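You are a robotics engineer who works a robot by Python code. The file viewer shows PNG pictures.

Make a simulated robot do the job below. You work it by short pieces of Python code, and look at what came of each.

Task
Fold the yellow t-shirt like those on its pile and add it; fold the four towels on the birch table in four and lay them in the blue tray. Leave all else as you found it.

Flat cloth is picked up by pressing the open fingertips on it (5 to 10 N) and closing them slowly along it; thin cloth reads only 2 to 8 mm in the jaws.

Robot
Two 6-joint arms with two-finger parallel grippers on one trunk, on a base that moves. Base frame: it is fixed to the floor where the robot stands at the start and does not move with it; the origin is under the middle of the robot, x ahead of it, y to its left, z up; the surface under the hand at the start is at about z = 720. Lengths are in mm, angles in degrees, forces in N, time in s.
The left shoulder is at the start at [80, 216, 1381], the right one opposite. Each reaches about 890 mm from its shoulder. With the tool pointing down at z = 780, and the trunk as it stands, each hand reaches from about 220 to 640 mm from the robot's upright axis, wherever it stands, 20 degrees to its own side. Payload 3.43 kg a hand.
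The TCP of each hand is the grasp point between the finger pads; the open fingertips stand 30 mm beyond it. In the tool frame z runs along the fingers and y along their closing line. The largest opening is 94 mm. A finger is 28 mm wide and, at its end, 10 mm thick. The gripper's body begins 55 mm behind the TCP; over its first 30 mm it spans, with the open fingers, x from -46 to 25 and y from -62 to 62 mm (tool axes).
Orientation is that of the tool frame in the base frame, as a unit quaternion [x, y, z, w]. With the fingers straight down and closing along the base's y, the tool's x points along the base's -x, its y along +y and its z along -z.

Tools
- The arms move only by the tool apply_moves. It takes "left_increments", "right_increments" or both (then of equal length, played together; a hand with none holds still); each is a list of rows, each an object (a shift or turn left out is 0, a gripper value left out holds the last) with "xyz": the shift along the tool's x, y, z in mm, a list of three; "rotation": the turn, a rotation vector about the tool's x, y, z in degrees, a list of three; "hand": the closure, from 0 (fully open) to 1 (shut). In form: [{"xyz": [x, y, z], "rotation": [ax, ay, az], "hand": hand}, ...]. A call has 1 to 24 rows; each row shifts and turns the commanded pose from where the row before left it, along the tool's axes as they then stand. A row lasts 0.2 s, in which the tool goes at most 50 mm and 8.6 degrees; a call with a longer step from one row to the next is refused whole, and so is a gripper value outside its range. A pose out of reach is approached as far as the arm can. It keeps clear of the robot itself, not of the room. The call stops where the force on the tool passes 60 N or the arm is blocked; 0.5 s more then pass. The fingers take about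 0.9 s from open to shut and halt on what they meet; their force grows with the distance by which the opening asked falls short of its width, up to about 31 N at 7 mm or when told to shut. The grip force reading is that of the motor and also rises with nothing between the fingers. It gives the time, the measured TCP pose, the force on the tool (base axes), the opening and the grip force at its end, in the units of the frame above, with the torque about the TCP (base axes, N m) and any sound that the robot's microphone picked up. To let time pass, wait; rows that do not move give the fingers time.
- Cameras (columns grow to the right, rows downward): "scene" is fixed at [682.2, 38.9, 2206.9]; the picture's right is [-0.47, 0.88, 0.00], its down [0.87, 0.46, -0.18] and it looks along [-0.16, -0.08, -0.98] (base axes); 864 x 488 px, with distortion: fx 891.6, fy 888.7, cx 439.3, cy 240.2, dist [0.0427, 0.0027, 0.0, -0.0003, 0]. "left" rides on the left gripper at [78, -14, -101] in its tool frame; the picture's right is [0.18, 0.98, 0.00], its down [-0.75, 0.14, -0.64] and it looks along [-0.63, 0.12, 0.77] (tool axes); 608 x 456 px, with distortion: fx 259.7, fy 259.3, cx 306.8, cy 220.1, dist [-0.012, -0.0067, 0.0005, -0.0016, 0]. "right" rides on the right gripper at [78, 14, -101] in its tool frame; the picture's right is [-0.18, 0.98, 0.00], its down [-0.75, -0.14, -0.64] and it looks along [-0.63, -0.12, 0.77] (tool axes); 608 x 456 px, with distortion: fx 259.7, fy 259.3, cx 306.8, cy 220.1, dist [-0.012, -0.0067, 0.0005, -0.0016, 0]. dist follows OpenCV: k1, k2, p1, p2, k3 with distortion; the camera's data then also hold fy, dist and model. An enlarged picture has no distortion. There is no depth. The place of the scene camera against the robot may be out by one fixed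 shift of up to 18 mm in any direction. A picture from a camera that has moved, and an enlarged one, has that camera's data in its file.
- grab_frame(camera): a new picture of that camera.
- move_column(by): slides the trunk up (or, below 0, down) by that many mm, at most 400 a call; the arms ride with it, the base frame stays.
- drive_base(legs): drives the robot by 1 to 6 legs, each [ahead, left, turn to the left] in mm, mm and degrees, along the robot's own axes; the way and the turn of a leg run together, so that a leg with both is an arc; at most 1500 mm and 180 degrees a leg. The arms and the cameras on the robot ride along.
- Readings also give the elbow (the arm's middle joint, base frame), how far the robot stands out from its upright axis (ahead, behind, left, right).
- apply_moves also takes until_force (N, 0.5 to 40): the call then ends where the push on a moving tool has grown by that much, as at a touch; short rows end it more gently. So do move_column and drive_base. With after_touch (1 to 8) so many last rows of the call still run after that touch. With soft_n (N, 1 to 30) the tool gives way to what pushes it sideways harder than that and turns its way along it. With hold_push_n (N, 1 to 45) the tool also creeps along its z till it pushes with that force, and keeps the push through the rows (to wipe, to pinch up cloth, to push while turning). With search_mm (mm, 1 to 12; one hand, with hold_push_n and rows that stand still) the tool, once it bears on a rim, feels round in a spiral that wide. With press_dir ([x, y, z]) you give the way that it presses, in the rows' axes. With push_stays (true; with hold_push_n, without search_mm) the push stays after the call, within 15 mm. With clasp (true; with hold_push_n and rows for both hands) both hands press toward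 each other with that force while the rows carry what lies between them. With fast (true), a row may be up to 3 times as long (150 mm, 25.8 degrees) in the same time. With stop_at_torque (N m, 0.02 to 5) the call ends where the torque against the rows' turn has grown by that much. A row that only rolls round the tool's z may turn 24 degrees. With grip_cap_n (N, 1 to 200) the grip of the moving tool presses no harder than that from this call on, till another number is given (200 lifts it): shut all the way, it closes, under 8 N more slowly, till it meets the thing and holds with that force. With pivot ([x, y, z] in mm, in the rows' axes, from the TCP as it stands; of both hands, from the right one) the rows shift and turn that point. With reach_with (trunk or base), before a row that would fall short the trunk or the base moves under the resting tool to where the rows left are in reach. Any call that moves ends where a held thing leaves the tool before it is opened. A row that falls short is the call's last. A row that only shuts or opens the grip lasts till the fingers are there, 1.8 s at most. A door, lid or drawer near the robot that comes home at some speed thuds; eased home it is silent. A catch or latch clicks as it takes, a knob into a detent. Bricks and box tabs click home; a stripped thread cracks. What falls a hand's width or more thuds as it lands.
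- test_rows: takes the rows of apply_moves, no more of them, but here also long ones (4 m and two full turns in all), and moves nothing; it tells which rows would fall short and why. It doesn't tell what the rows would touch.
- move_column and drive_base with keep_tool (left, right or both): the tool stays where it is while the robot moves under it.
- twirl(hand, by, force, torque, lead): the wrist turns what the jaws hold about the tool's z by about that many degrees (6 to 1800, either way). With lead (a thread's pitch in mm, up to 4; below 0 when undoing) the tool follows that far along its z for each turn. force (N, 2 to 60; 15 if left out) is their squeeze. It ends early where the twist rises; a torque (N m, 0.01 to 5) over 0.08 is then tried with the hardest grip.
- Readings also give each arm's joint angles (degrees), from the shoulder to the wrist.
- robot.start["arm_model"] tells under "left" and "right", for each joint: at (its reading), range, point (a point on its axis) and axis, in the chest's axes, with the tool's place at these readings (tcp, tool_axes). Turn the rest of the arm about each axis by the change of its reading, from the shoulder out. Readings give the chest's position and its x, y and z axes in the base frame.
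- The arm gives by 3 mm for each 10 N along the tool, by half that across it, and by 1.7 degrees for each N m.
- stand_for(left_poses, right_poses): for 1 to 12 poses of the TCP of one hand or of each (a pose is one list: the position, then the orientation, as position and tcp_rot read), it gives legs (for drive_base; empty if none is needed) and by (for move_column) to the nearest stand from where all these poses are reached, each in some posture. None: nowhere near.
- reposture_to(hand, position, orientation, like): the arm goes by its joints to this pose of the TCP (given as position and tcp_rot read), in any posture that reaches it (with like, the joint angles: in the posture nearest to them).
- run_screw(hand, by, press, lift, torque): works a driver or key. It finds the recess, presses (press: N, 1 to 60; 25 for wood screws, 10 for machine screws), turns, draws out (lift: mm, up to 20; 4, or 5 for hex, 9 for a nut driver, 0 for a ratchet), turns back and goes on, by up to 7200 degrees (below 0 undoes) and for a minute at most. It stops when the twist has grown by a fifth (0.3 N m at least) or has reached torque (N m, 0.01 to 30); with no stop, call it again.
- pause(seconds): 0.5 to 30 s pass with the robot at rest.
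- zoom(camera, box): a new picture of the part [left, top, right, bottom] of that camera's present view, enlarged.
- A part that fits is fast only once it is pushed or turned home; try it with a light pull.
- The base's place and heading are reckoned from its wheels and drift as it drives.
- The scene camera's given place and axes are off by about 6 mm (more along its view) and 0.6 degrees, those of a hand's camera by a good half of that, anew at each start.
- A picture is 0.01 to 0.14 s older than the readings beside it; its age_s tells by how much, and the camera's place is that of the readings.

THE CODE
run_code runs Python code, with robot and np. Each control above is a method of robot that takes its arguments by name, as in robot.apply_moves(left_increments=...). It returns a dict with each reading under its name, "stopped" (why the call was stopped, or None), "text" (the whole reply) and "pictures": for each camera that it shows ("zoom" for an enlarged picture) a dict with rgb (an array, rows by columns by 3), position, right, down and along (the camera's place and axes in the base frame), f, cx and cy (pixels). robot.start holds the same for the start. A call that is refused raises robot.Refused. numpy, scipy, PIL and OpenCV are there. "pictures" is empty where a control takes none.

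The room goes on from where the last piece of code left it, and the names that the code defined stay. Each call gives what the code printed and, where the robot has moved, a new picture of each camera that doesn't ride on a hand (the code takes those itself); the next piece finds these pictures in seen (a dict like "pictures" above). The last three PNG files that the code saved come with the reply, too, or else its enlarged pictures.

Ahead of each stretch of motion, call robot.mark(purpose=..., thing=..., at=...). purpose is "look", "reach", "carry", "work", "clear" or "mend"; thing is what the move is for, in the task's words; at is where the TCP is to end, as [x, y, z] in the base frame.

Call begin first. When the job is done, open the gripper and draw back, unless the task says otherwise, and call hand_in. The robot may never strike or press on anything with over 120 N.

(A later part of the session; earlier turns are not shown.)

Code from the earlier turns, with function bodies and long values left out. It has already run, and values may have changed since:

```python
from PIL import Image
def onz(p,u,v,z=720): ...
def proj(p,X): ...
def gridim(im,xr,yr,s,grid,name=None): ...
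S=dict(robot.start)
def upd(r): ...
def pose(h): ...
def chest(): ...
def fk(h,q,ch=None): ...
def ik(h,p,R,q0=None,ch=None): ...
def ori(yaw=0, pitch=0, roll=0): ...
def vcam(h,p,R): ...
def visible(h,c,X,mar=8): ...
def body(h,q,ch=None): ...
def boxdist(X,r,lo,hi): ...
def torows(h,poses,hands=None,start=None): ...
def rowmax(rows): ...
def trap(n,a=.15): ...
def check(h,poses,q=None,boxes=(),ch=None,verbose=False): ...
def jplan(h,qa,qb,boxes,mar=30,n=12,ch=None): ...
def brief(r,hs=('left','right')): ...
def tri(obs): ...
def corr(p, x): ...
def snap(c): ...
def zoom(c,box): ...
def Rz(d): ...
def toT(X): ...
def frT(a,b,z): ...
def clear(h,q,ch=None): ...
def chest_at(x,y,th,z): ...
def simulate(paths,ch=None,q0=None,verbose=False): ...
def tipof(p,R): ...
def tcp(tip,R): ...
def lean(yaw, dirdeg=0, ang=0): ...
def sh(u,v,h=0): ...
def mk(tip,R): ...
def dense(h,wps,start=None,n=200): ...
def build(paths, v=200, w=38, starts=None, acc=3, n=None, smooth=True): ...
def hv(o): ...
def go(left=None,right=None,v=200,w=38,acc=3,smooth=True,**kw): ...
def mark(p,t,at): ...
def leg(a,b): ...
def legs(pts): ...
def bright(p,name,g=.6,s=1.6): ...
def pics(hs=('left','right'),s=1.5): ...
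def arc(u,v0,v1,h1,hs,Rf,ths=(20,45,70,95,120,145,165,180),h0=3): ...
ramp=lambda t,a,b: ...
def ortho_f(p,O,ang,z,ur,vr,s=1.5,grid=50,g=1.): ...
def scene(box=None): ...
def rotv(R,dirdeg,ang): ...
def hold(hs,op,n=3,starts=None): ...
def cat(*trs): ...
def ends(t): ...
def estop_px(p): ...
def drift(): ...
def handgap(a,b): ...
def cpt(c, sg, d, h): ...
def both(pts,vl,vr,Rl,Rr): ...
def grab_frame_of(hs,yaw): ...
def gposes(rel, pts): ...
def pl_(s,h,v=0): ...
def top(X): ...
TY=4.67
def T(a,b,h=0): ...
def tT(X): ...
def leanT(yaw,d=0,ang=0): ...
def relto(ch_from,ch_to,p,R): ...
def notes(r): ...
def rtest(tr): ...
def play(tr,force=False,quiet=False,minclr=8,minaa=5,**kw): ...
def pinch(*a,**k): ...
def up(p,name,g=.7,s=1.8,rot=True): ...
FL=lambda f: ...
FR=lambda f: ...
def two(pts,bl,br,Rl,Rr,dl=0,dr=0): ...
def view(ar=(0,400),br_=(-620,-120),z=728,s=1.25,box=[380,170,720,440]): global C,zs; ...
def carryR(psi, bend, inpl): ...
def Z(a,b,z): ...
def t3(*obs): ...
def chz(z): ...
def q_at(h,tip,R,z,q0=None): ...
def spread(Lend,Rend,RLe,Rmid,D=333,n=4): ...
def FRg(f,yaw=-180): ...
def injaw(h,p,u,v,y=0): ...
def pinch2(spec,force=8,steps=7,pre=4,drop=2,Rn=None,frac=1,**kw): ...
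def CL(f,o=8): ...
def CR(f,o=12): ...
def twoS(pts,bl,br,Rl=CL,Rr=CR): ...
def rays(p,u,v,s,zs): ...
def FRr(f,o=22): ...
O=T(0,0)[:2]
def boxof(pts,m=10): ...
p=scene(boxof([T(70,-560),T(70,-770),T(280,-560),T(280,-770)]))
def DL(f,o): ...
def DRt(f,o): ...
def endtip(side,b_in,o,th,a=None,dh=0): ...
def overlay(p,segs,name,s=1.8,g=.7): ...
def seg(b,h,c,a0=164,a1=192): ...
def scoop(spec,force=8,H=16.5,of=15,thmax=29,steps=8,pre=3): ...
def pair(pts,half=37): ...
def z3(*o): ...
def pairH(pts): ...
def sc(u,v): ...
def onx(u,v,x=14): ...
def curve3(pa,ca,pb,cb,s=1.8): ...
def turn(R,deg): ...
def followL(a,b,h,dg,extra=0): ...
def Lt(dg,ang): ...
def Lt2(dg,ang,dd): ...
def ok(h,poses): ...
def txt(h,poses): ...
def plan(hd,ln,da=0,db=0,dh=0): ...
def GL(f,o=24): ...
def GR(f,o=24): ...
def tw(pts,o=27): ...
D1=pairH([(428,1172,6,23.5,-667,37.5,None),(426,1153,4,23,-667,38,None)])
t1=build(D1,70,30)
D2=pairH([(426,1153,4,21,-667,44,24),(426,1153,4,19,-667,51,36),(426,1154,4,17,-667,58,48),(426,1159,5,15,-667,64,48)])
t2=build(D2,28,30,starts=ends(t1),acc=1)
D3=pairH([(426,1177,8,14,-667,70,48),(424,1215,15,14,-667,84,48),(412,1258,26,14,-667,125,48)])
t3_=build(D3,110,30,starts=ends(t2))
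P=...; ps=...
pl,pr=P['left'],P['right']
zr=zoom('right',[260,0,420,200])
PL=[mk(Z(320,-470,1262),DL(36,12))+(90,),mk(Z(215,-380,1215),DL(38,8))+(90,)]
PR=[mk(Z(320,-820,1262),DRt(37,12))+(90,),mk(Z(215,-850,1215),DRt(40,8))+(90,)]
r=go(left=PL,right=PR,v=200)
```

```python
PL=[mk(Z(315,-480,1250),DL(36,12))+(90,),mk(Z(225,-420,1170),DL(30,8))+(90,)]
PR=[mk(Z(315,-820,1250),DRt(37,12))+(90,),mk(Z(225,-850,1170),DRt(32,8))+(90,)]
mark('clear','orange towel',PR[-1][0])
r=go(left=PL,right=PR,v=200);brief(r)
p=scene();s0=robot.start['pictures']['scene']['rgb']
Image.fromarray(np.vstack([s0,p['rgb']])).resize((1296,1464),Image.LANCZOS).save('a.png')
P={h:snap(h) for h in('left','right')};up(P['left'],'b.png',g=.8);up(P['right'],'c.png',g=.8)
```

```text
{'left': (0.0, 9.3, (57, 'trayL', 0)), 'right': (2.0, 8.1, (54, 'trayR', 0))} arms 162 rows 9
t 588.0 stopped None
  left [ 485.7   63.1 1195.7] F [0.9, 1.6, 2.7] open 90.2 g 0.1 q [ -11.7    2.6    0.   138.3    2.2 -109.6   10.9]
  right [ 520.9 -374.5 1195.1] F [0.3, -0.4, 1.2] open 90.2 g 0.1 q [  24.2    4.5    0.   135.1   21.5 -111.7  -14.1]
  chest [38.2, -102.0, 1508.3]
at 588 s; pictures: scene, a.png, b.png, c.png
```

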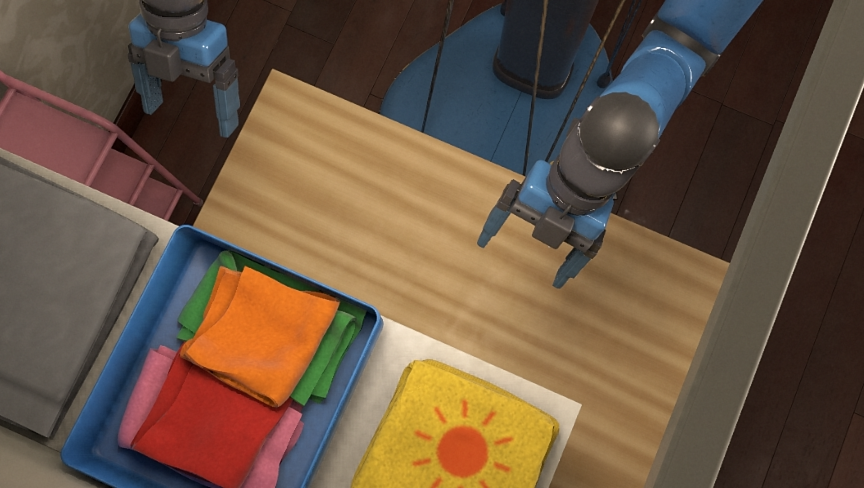

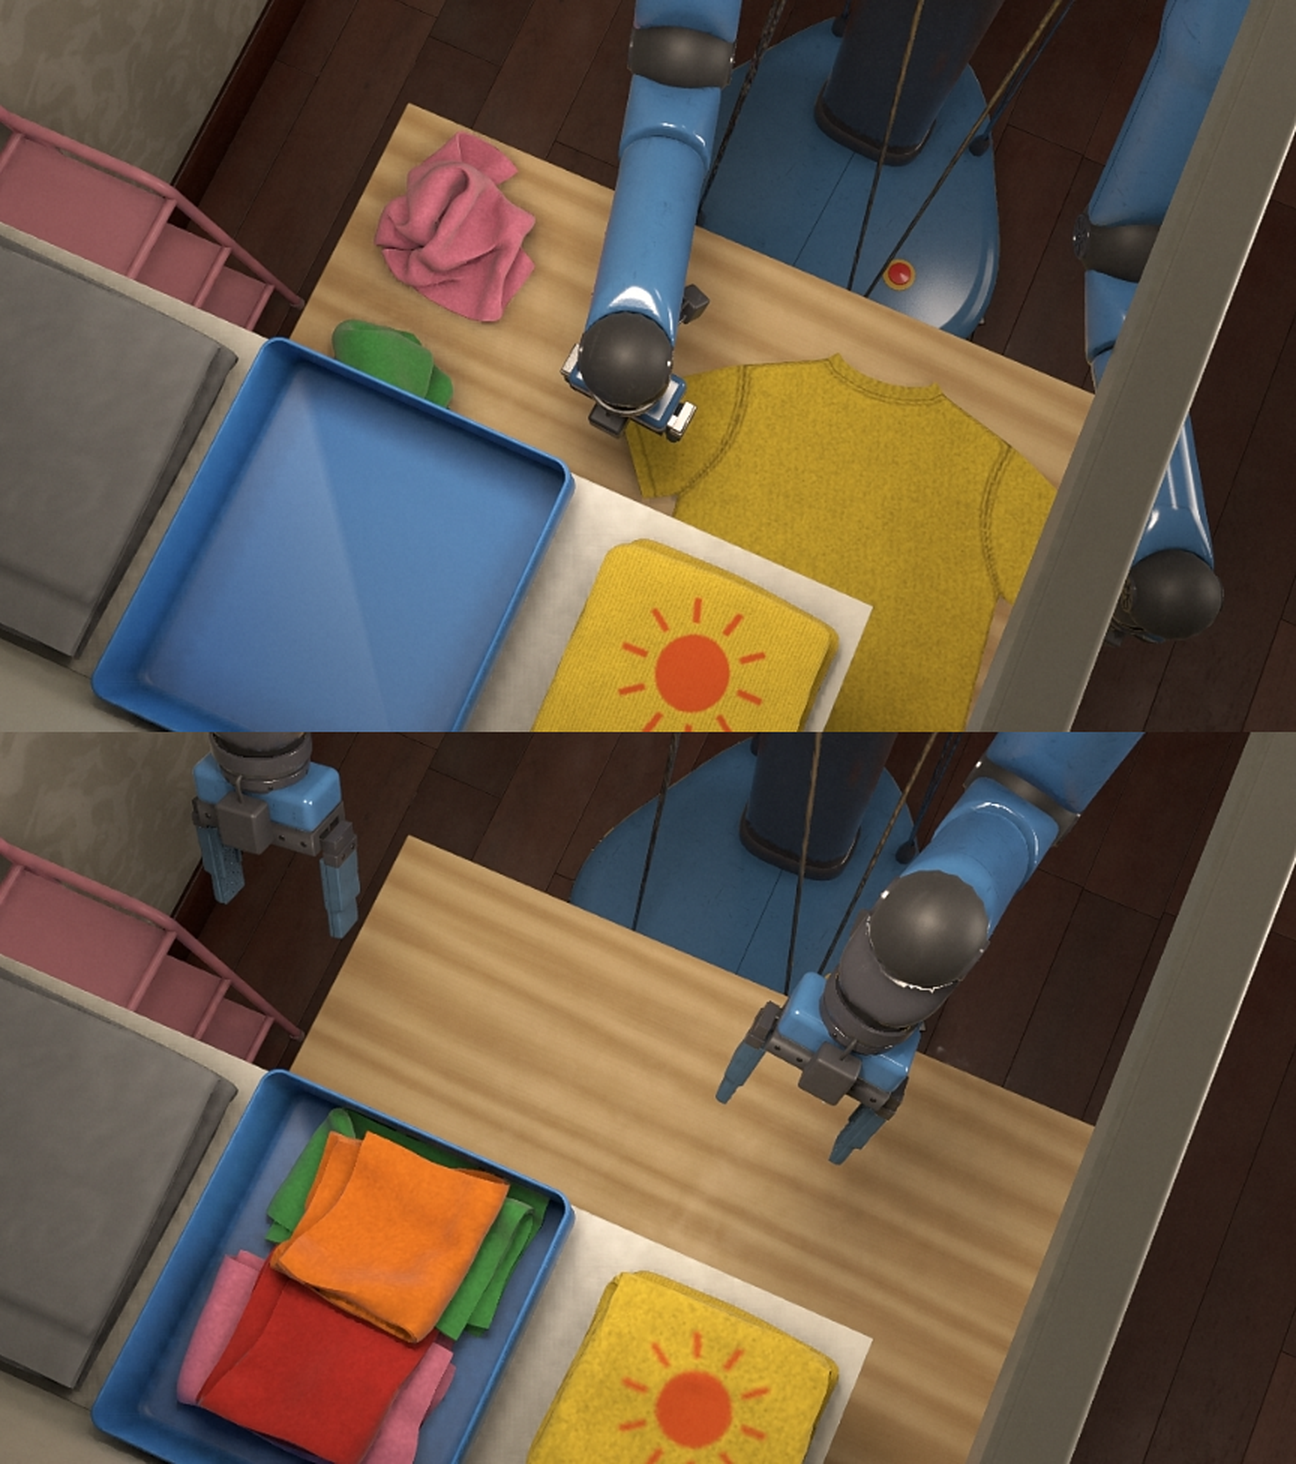

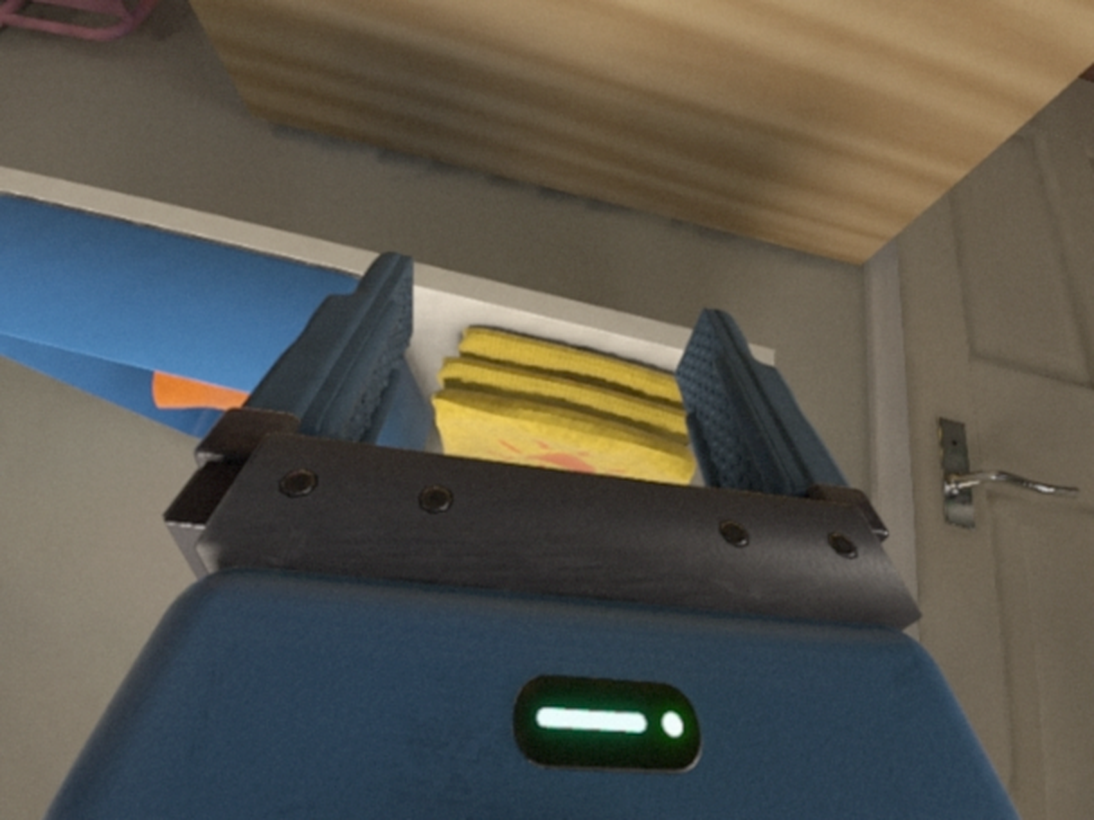

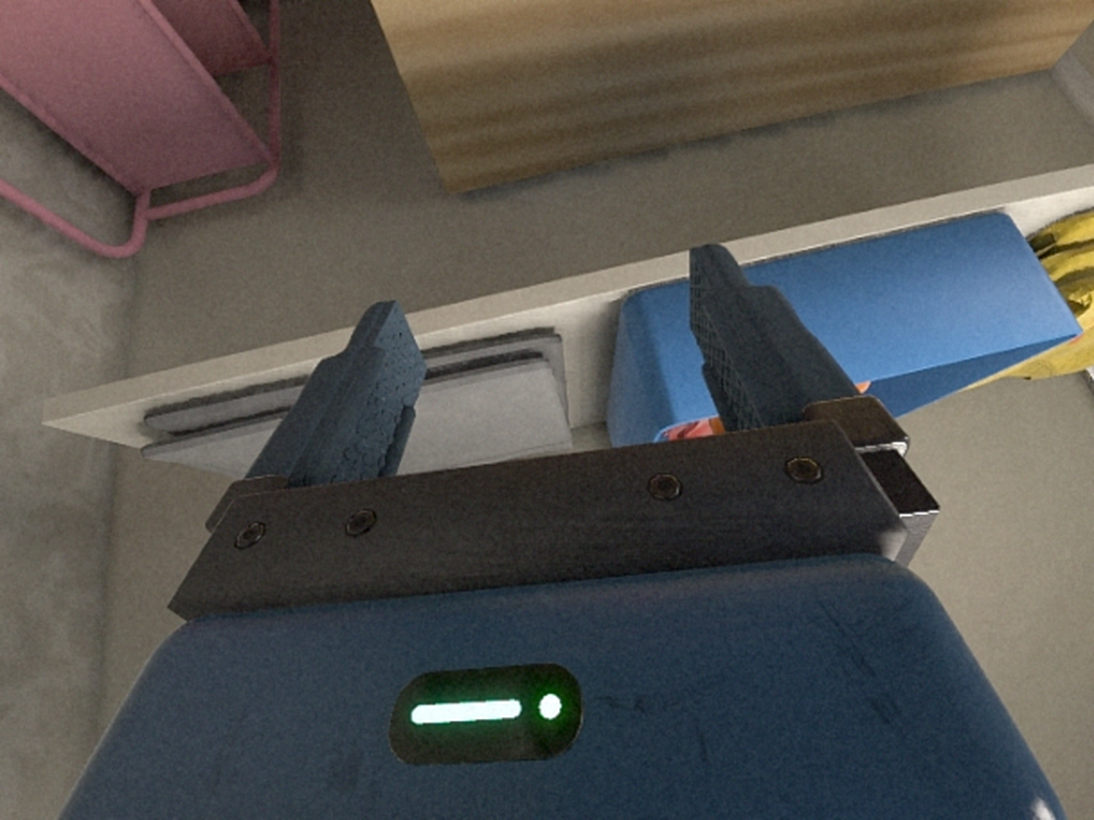

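Request:
hand_in()

```text
Handed in.
```

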